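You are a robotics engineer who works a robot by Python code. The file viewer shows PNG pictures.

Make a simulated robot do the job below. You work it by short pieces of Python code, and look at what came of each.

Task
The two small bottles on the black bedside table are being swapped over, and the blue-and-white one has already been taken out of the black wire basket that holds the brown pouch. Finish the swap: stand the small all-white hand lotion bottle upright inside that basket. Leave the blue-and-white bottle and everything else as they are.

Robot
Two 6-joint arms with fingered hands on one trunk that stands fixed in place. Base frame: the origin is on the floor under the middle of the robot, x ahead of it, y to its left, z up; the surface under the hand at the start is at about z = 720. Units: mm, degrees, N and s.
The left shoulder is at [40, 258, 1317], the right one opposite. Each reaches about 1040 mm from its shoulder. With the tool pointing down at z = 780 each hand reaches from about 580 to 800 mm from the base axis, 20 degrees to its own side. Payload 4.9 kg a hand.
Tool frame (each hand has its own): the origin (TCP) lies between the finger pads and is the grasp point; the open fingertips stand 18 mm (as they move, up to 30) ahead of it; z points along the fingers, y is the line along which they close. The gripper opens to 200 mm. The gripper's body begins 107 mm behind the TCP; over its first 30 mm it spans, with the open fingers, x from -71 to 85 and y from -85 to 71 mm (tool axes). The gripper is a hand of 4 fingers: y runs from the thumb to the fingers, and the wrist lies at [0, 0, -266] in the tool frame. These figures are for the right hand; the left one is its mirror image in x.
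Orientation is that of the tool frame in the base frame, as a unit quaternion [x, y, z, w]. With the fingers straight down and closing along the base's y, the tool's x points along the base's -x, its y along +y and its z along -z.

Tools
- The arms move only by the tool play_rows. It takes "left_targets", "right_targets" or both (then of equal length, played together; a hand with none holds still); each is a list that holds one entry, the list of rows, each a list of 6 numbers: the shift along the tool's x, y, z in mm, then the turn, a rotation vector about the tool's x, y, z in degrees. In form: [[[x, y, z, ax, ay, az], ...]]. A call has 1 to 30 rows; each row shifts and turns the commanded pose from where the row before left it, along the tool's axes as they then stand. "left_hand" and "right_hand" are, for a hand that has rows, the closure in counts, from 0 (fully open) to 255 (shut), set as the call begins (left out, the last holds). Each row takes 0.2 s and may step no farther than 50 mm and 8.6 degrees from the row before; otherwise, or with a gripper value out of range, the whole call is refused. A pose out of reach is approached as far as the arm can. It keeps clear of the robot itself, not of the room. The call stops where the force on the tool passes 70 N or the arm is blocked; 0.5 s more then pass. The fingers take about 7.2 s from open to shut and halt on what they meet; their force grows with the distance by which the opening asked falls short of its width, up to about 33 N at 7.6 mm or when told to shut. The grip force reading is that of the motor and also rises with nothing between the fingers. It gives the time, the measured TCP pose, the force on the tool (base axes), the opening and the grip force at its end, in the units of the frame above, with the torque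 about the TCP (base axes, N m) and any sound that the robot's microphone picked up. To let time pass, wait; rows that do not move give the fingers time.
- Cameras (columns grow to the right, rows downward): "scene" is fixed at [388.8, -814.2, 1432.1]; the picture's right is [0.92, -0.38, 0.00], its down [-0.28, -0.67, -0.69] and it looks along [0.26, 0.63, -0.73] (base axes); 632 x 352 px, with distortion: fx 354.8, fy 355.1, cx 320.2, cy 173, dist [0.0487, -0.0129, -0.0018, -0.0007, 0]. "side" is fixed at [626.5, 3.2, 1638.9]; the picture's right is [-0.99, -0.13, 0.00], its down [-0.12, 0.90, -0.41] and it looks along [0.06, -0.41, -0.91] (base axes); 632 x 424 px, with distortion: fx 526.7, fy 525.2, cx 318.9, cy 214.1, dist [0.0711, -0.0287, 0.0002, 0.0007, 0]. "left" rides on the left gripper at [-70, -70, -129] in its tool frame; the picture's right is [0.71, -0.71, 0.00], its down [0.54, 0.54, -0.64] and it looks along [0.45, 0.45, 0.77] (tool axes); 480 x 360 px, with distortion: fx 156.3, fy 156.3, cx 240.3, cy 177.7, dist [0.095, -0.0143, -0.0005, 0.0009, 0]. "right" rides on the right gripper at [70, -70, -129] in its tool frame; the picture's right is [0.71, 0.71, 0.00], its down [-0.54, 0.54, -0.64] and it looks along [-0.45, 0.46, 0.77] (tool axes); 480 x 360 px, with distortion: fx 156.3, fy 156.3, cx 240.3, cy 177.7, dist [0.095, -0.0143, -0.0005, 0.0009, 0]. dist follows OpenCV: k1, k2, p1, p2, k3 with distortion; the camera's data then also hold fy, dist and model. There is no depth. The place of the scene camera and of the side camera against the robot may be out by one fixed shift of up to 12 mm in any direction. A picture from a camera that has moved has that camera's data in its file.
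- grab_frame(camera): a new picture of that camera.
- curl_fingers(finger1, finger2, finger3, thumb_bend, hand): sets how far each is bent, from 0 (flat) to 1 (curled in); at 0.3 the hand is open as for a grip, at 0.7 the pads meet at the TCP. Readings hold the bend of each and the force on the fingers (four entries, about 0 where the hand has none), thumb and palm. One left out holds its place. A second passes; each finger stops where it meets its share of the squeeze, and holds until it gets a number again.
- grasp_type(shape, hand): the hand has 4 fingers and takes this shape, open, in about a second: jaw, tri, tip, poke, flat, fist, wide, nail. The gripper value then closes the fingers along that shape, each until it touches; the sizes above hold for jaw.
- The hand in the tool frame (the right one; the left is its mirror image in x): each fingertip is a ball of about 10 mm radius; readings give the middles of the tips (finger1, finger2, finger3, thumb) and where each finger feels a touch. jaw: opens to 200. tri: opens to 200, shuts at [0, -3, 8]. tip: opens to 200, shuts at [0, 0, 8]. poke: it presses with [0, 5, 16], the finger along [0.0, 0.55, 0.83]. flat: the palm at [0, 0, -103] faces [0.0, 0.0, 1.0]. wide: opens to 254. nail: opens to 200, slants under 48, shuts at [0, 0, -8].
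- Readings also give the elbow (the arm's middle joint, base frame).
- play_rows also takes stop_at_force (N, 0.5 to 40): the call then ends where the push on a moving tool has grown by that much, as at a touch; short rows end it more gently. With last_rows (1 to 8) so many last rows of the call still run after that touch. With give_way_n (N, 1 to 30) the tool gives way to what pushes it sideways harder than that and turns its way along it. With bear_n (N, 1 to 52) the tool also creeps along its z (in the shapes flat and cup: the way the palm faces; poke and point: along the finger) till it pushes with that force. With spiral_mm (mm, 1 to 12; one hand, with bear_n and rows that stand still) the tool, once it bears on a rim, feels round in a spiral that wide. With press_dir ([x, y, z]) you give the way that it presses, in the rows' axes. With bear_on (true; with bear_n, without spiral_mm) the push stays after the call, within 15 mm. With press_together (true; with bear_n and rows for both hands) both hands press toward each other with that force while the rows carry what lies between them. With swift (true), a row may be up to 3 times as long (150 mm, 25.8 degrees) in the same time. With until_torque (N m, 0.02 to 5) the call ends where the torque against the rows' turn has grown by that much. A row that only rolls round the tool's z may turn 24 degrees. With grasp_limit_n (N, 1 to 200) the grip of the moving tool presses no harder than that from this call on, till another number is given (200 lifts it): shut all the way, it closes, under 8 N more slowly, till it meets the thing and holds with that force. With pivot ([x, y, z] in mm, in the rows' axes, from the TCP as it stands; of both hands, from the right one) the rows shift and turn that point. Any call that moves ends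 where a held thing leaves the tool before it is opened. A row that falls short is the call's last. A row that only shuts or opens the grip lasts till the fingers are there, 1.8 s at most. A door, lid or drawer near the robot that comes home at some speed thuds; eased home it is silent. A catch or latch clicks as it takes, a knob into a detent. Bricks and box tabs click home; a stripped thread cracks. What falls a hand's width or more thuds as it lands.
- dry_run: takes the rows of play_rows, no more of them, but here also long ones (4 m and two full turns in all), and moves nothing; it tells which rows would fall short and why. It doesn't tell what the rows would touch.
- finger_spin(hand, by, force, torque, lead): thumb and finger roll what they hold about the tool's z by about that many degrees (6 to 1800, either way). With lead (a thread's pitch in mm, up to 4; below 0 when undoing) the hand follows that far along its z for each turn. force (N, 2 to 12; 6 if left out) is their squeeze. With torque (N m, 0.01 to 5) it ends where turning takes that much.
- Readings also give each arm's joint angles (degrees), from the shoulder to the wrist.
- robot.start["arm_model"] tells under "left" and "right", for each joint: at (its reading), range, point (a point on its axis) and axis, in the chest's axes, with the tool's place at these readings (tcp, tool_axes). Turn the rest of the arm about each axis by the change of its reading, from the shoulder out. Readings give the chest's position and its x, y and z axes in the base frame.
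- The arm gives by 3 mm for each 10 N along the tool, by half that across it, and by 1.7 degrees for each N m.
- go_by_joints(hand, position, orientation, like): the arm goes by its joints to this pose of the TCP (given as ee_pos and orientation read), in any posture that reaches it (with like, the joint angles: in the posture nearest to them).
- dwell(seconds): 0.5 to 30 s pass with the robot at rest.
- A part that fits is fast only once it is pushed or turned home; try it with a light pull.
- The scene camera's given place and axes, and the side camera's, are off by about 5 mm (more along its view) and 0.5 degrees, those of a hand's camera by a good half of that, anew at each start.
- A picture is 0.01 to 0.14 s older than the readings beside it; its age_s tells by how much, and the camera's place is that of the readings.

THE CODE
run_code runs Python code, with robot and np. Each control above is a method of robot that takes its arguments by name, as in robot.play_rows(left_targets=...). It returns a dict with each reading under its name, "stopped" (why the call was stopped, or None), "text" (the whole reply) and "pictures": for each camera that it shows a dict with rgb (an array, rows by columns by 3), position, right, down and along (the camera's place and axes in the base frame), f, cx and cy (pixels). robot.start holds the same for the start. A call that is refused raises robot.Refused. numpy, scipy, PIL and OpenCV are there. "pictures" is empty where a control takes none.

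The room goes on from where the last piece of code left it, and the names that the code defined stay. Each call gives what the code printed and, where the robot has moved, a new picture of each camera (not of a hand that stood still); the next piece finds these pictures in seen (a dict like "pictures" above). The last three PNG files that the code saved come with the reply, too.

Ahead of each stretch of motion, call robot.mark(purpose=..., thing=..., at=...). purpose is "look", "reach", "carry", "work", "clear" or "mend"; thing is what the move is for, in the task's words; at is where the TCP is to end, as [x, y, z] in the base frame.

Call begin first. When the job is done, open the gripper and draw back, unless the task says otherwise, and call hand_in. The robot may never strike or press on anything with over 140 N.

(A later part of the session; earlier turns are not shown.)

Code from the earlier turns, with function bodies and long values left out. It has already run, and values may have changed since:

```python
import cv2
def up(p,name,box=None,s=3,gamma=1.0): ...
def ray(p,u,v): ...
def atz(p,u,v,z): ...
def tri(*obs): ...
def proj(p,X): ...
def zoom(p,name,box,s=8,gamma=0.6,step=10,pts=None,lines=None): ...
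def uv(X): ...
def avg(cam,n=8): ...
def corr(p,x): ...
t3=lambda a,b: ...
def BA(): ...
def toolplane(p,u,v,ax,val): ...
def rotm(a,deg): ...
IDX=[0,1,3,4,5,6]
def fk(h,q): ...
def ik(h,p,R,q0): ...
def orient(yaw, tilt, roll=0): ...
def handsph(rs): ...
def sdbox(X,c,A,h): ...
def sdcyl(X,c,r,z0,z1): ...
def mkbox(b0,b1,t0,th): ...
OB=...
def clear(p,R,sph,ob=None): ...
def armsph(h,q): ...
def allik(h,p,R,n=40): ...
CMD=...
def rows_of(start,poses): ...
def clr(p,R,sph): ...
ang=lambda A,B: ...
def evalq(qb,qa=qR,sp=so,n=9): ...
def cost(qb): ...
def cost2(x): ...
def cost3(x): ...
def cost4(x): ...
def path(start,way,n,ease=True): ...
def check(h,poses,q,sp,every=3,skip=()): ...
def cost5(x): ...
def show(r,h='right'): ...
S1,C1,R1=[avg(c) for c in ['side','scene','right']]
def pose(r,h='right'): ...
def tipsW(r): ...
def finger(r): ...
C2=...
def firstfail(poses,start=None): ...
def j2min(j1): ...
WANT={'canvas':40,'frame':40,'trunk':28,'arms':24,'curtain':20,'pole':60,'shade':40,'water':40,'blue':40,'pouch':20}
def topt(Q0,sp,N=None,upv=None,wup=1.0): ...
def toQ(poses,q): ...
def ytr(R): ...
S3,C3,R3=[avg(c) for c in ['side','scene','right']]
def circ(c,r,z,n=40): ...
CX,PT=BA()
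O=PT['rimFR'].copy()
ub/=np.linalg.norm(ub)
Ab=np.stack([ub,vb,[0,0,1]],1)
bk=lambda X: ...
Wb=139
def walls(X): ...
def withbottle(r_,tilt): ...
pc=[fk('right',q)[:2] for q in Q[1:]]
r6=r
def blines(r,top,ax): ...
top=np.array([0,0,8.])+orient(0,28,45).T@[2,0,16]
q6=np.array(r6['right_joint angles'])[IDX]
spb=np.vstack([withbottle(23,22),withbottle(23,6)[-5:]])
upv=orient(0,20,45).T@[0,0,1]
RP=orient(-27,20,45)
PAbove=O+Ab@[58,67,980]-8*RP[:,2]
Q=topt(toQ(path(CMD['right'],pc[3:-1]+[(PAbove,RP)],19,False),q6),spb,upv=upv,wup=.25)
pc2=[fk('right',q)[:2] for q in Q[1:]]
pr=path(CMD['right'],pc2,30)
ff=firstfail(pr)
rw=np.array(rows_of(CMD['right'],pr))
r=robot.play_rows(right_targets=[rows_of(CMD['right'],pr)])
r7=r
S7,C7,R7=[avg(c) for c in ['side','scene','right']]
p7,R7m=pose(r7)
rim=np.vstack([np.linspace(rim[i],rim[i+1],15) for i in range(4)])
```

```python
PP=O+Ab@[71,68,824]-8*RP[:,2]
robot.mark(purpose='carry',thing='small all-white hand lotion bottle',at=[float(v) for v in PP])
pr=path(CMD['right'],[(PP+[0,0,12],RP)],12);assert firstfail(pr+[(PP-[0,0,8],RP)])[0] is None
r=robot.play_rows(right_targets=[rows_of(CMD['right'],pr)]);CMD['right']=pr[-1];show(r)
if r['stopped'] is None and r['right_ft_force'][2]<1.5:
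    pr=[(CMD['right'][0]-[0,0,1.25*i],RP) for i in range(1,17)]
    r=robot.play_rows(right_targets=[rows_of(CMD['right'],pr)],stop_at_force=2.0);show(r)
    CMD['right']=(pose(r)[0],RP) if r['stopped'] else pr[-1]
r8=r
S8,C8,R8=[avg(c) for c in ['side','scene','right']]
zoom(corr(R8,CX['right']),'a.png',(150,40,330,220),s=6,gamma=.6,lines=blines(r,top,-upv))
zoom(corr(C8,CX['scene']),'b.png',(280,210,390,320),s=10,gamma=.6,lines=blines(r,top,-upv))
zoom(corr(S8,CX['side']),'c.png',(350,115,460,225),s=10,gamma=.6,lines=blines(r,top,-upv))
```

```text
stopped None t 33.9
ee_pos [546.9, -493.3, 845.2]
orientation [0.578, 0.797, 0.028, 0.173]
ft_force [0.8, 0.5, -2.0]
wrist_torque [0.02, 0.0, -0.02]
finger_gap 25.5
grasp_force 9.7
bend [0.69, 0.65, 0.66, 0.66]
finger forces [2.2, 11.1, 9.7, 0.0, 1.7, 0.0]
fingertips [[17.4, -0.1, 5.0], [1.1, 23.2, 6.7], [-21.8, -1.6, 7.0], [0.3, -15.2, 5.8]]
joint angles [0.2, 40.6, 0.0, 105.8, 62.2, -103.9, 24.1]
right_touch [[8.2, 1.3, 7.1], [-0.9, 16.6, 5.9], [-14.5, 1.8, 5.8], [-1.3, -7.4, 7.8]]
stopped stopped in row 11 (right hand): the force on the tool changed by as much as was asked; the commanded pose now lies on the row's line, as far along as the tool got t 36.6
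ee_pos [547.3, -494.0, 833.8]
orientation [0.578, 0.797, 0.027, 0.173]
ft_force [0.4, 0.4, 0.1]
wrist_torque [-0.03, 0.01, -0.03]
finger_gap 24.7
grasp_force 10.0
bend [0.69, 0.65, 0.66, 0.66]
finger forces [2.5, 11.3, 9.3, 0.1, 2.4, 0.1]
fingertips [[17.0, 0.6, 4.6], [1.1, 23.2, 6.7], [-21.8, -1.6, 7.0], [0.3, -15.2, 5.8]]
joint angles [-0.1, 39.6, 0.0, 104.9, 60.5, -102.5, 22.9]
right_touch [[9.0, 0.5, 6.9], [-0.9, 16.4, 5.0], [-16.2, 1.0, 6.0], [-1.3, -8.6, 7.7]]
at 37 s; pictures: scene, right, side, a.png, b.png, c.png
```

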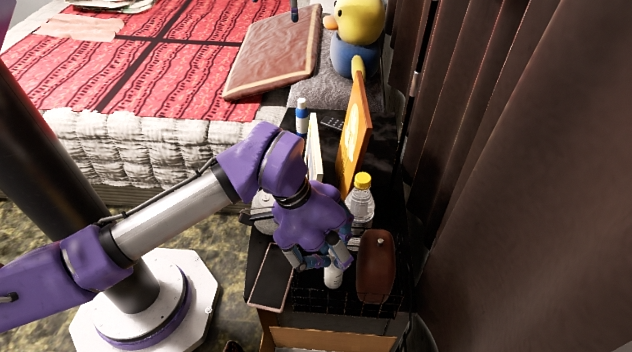

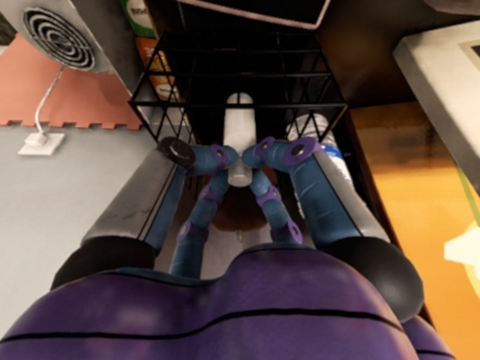

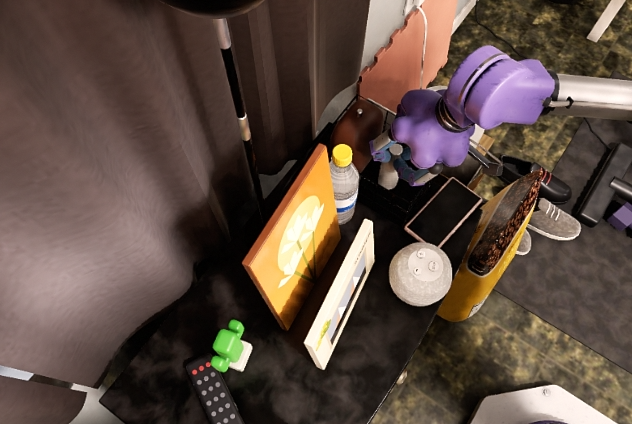

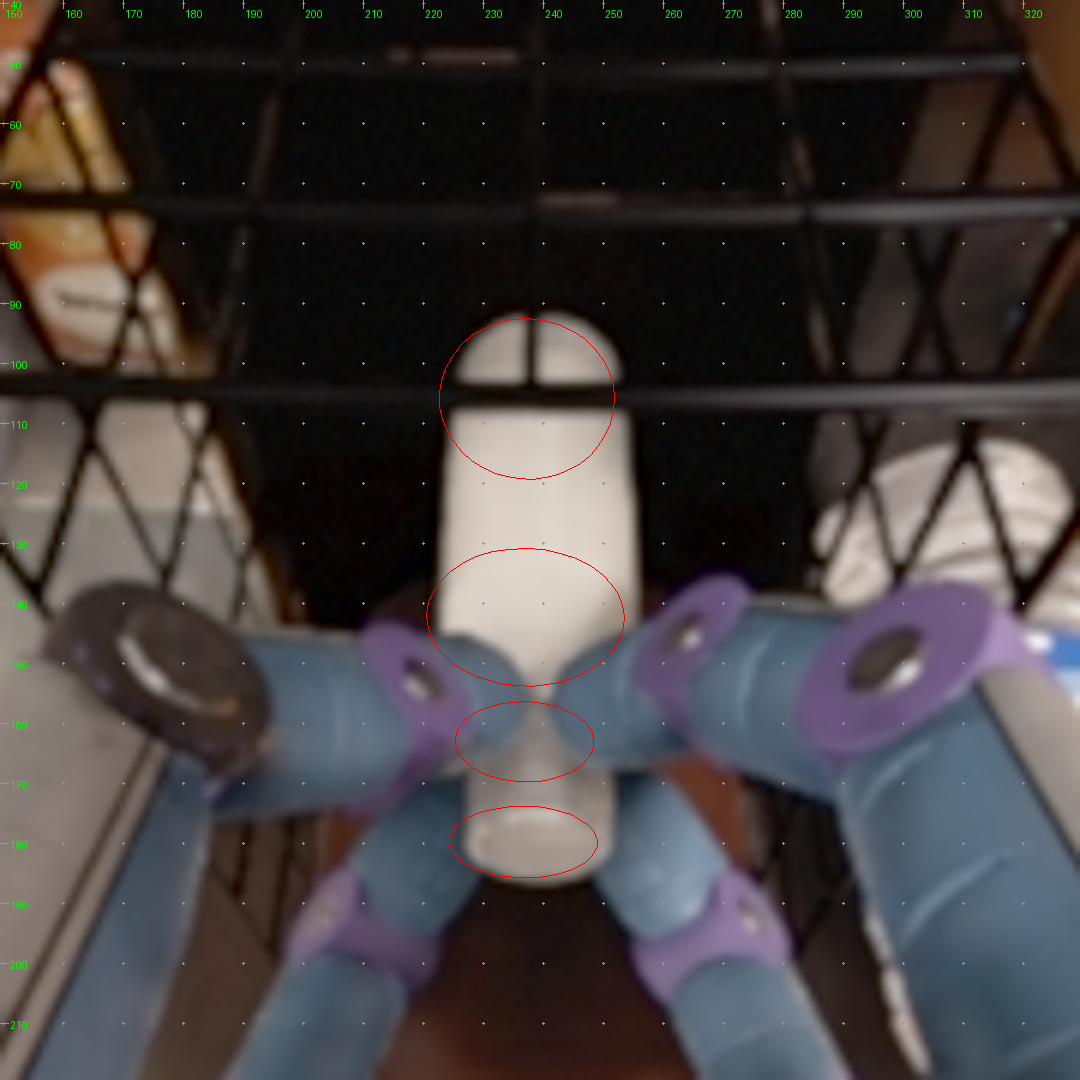

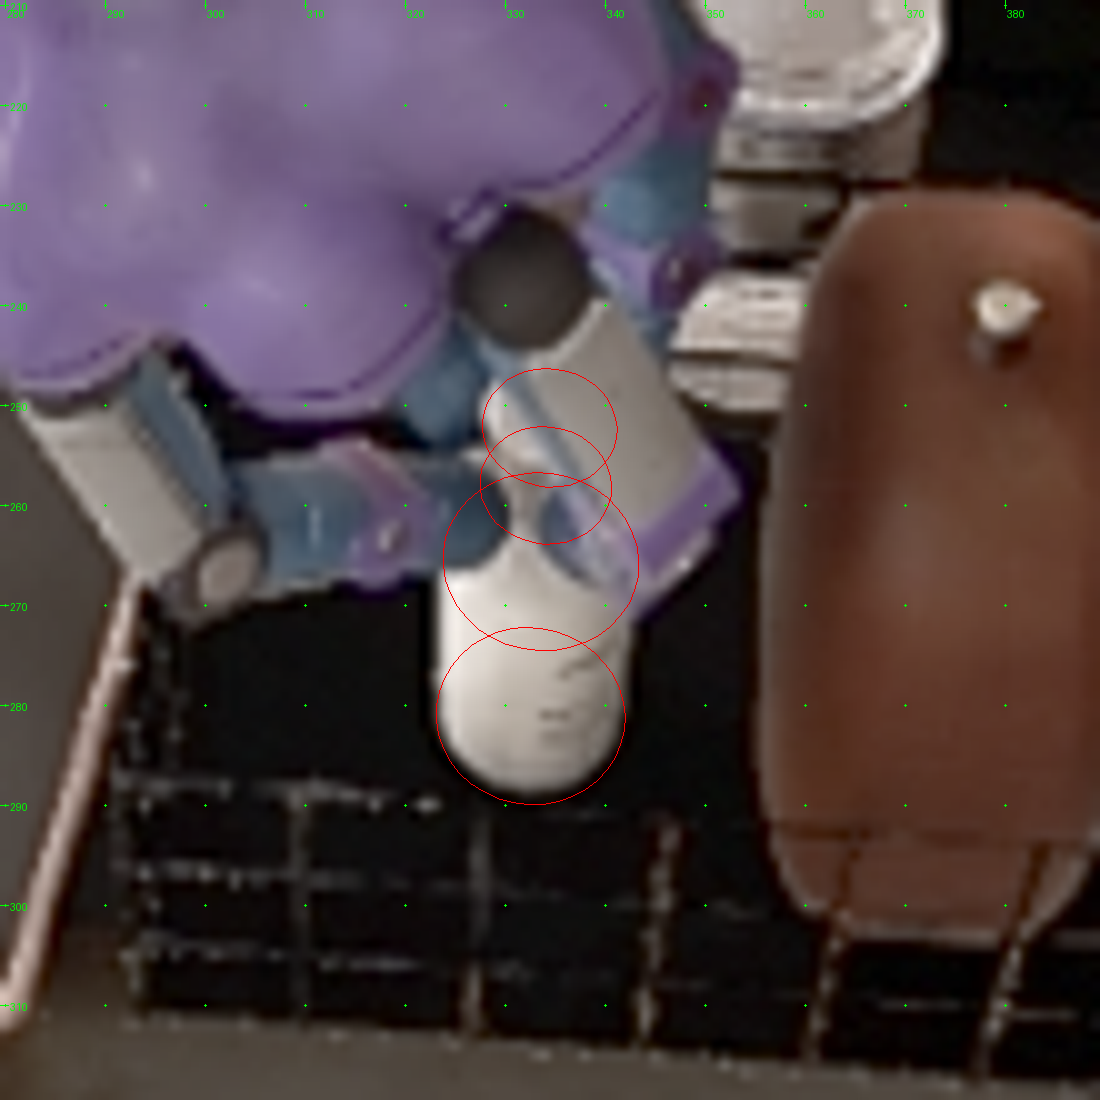

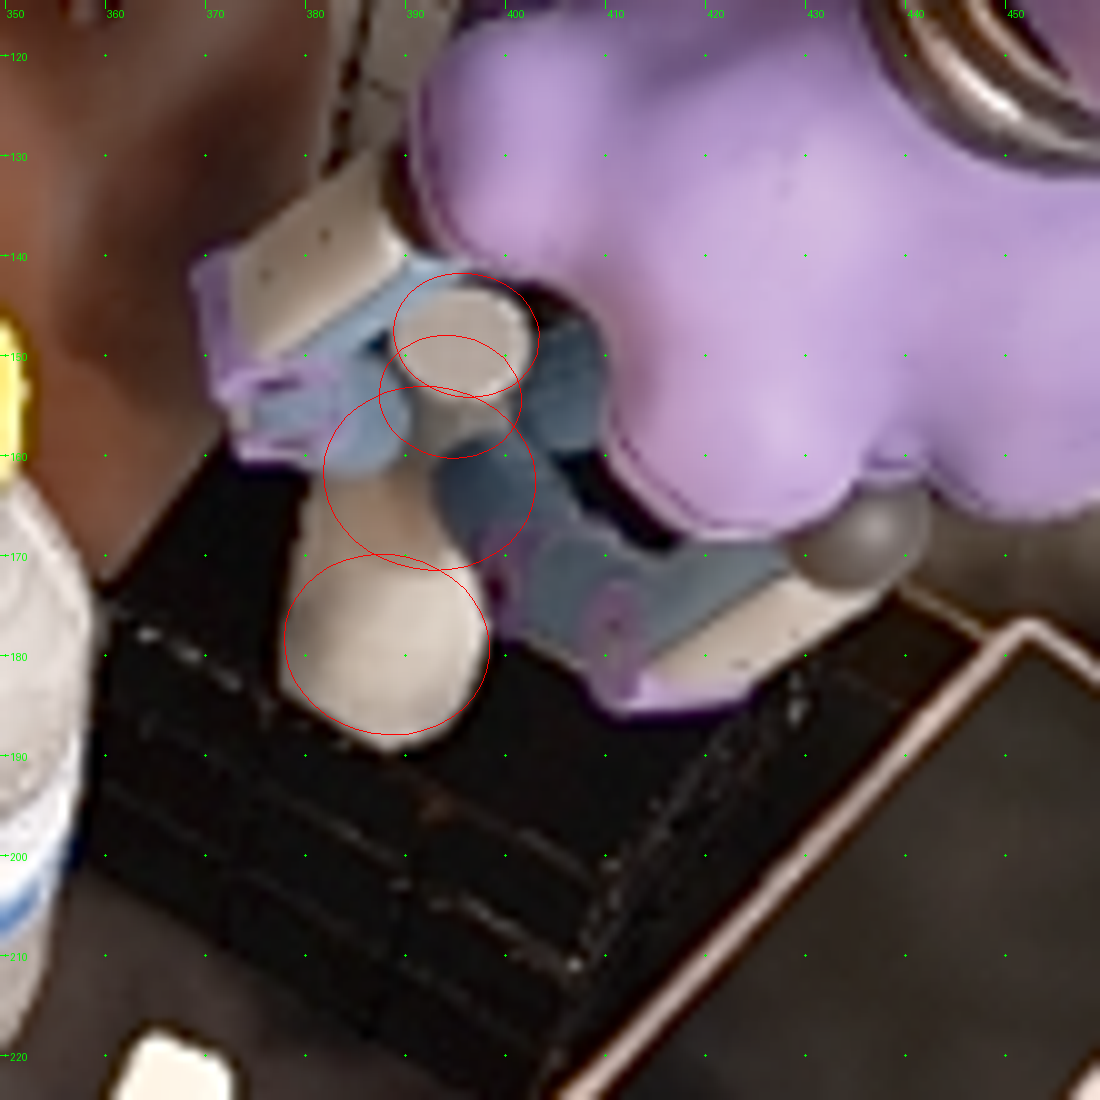

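```python
p8=CMD['right'][0];PE=p8+[0,0,170]-25*ub
pr=path(CMD['right'],[(p8+[0,0,50],RP),(PE,RP)],12);assert firstfail(pr)[0] is None
robot.mark(purpose='clear',thing='small all-white hand lotion bottle',at=[float(v) for v in PE])
r=robot.play_rows(right_targets=[[[0]*6]],right_hand=196);show(r)
if r['right_finger_gap']>40 and max(r['right_finger forces'])<.6:
    r=robot.play_rows(right_targets=[rows_of(CMD['right'],pr)]);CMD['right']=pr[-1];show(r)
r9=r
S9,C9,R9=[avg(c) for c in ['side','scene','right']]
zoom(corr(R9,CX['right']),'a.png',(150,0,330,160),s=6,gamma=.6,lines=blines(r8,top,-upv))
zoom(corr(C9,CX['scene']),'b.png',(280,210,410,325),s=9,gamma=.6,lines=blines(r8,top,-upv)+[rim])
zoom(corr(S9,CX['side']),'c.png',(325,85,465,225),s=8,gamma=.6,lines=blines(r8,top,-upv)+[rim])
```

```text
stopped None t 37.8
ee_pos [547.3, -494.0, 833.7]
orientation [0.578, 0.797, 0.028, 0.173]
ft_force [-0.3, -0.2, 0.2]
wrist_torque [0.01, 0.01, 0.0]
finger_gap 46.1
grasp_force 0.0
bend [0.61, 0.61, 0.61, 0.61]
finger forces [0.0, 0.0, 0.0, 0.1, 0.0, 0.1]
fingertips [[32.1, 0.0, 7.8], [0.7, 32.8, 7.5], [-32.7, 0.2, 7.8], [-0.2, -33.0, 8.0]]
joint angles [-0.1, 39.6, 0.0, 104.9, 60.5, -102.5, 22.8]
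stopped None t 40.6
ee_pos [524.5, -481.6, 1002.4]
orientation [0.58, 0.797, 0.026, 0.17]
ft_force [-0.3, 0.4, -1.8]
wrist_torque [0.0, 0.02, 0.02]
finger_gap 46.1
grasp_force 0.1
bend [0.61, 0.61, 0.61, 0.61]
finger forces [0.1, 0.0, 0.1, 0.0, 0.0, 0.0]
fingertips [[33.5, -0.7, 7.9], [0.7, 32.8, 7.5], [-32.7, 0.2, 7.8], [-0.2, -33.0, 8.0]]
joint angles [5.3, 60.9, 0.0, 119.2, 90.5, -118.4, 45.3]
at 41 s; pictures: scene, right, side, a.png, b.png, c.png
```

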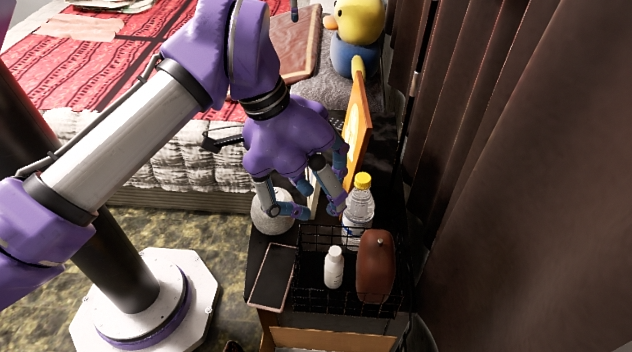

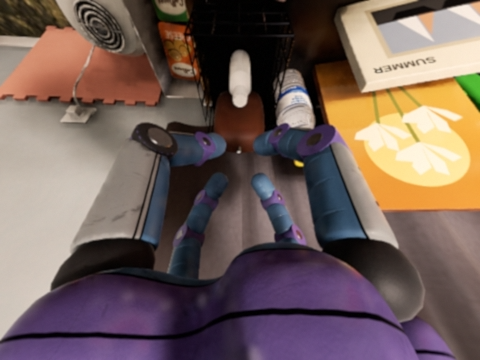

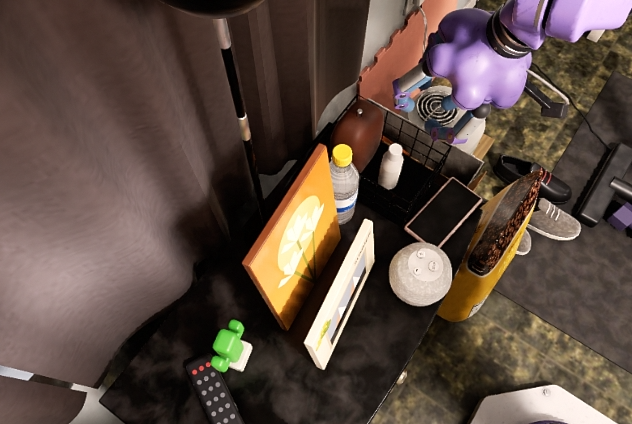

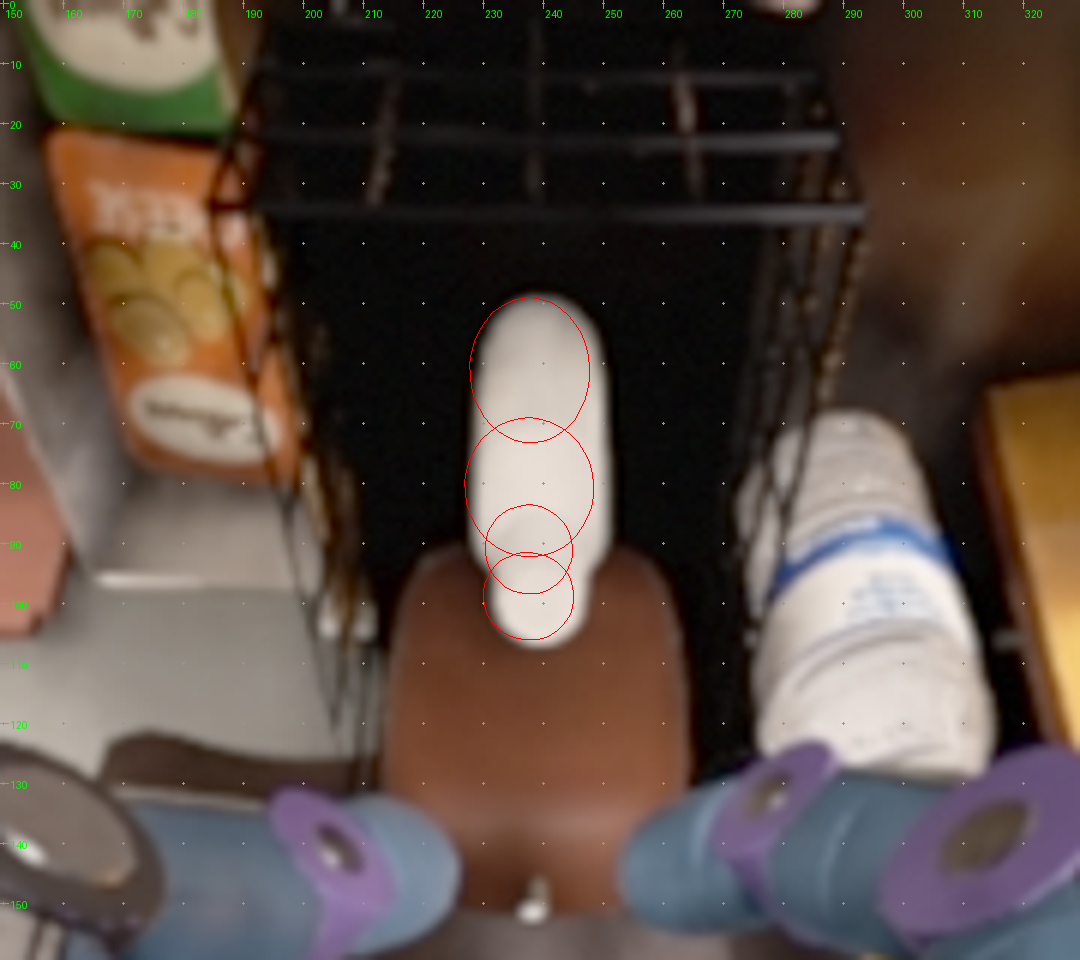

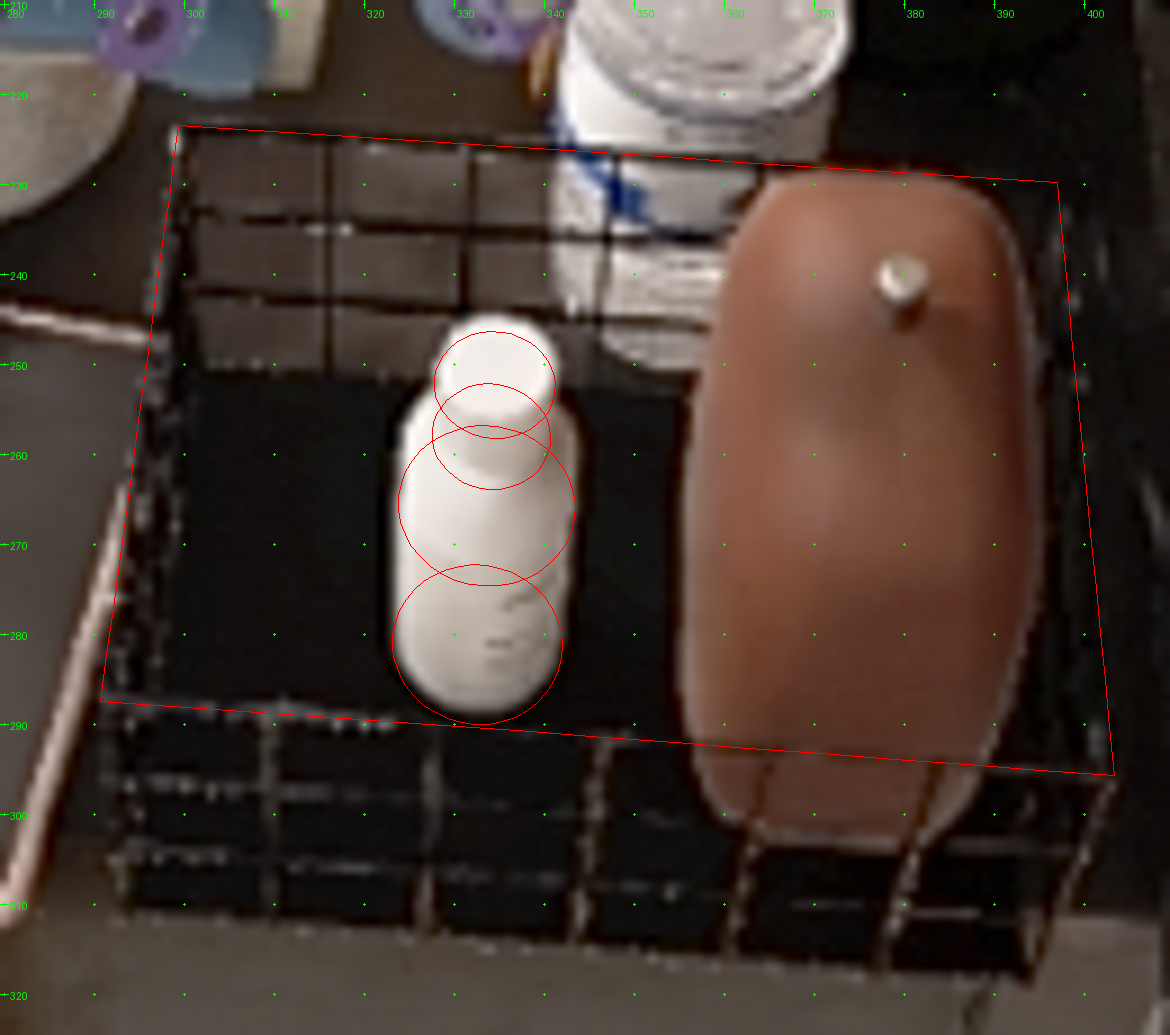

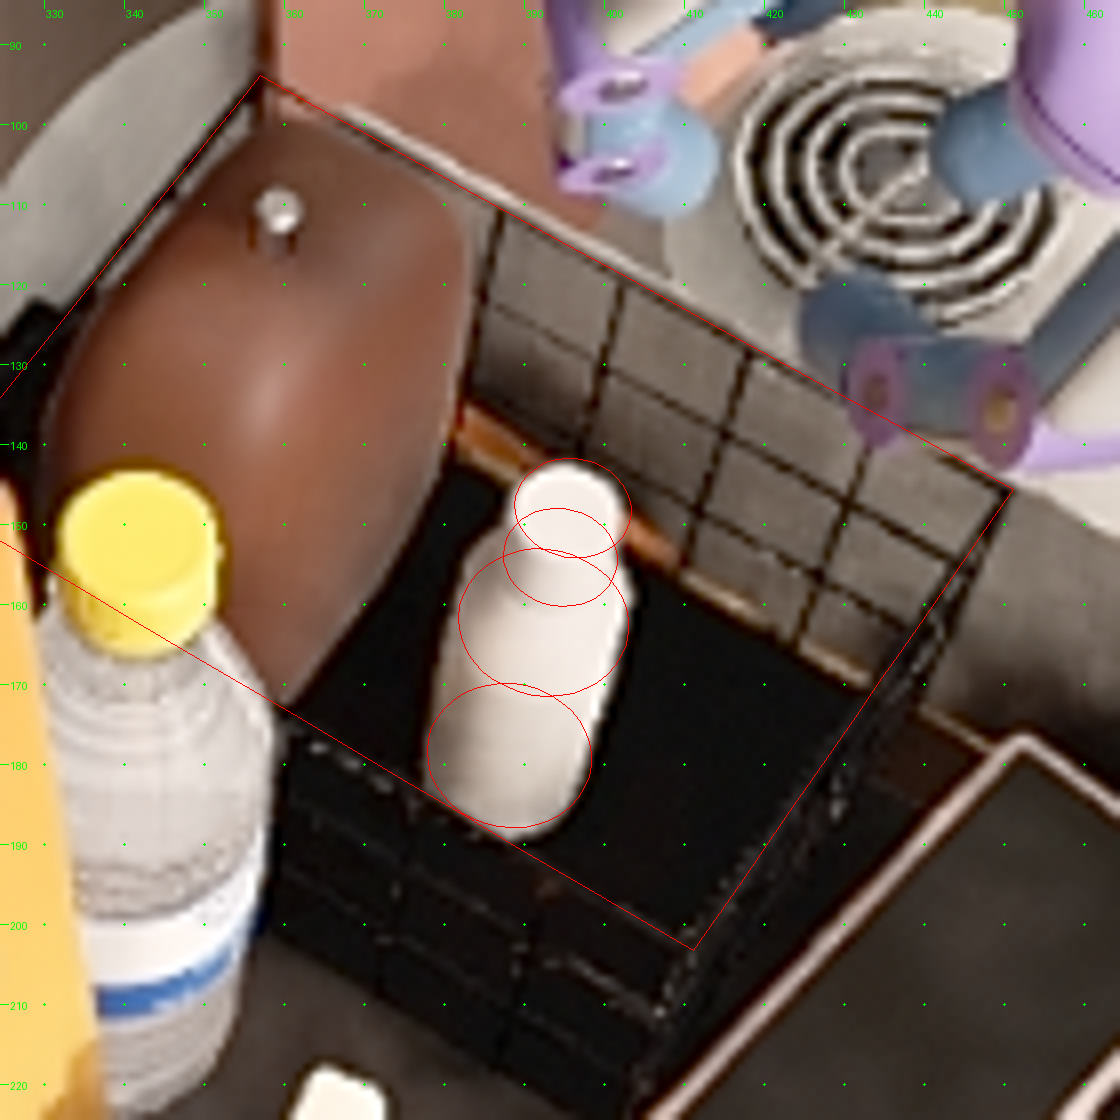

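```python
g=lambda p:cv2.cvtColor(p['rgb'].astype(np.float32),cv2.COLOR_RGB2GRAY)
def shift(a,b,box):
    x0,y0,x1,y1=box;m=cv2.matchTemplate(g(b)[y0-4:y1+4,x0-4:x1+4],g(a)[y0:y1,x0:x1],cv2.TM_CCOEFF_NORMED);_,v,_,l=cv2.minMaxLoc(m);return (l[0]-4,l[1]-4),round(v,2)
for n,b in dict(cactus=(208,316,256,374),remote=(186,355,235,418),canvas=(240,140,340,332),frame=(300,215,378,372),speaker=(386,240,455,308),phone=(402,175,484,245),water=(330,140,360,226),pouch=(330,98,384,142)).items(): print(n,shift(S1,S9,b))
print('blue bottle',shift(C2,C8,(294,96,308,134)))
print('cap',tri((corr(S9,CX['side']),395.3,148.2),(corr(C9,CX['scene']),334.7,250.3)))
```

```text
cactus ((0, 0), 1.0)
remote ((0, 0), 1.0)
canvas ((0, 0), 1.0)
frame ((0, 0), 1.0)
speaker ((0, 0), 1.0)
phone ((0, 0), 1.0)
water ((0, 0), 1.0)
pouch ((0, 0), 0.86)
blue bottle ((0, 0), 0.47)
cap (array([ 555. , -494.9,  844.3]), [0.1, 0.1])
at 41 s; pictures: none, as the robot has not moved
```

Request:
hand_in()

```text
Handed in.
```

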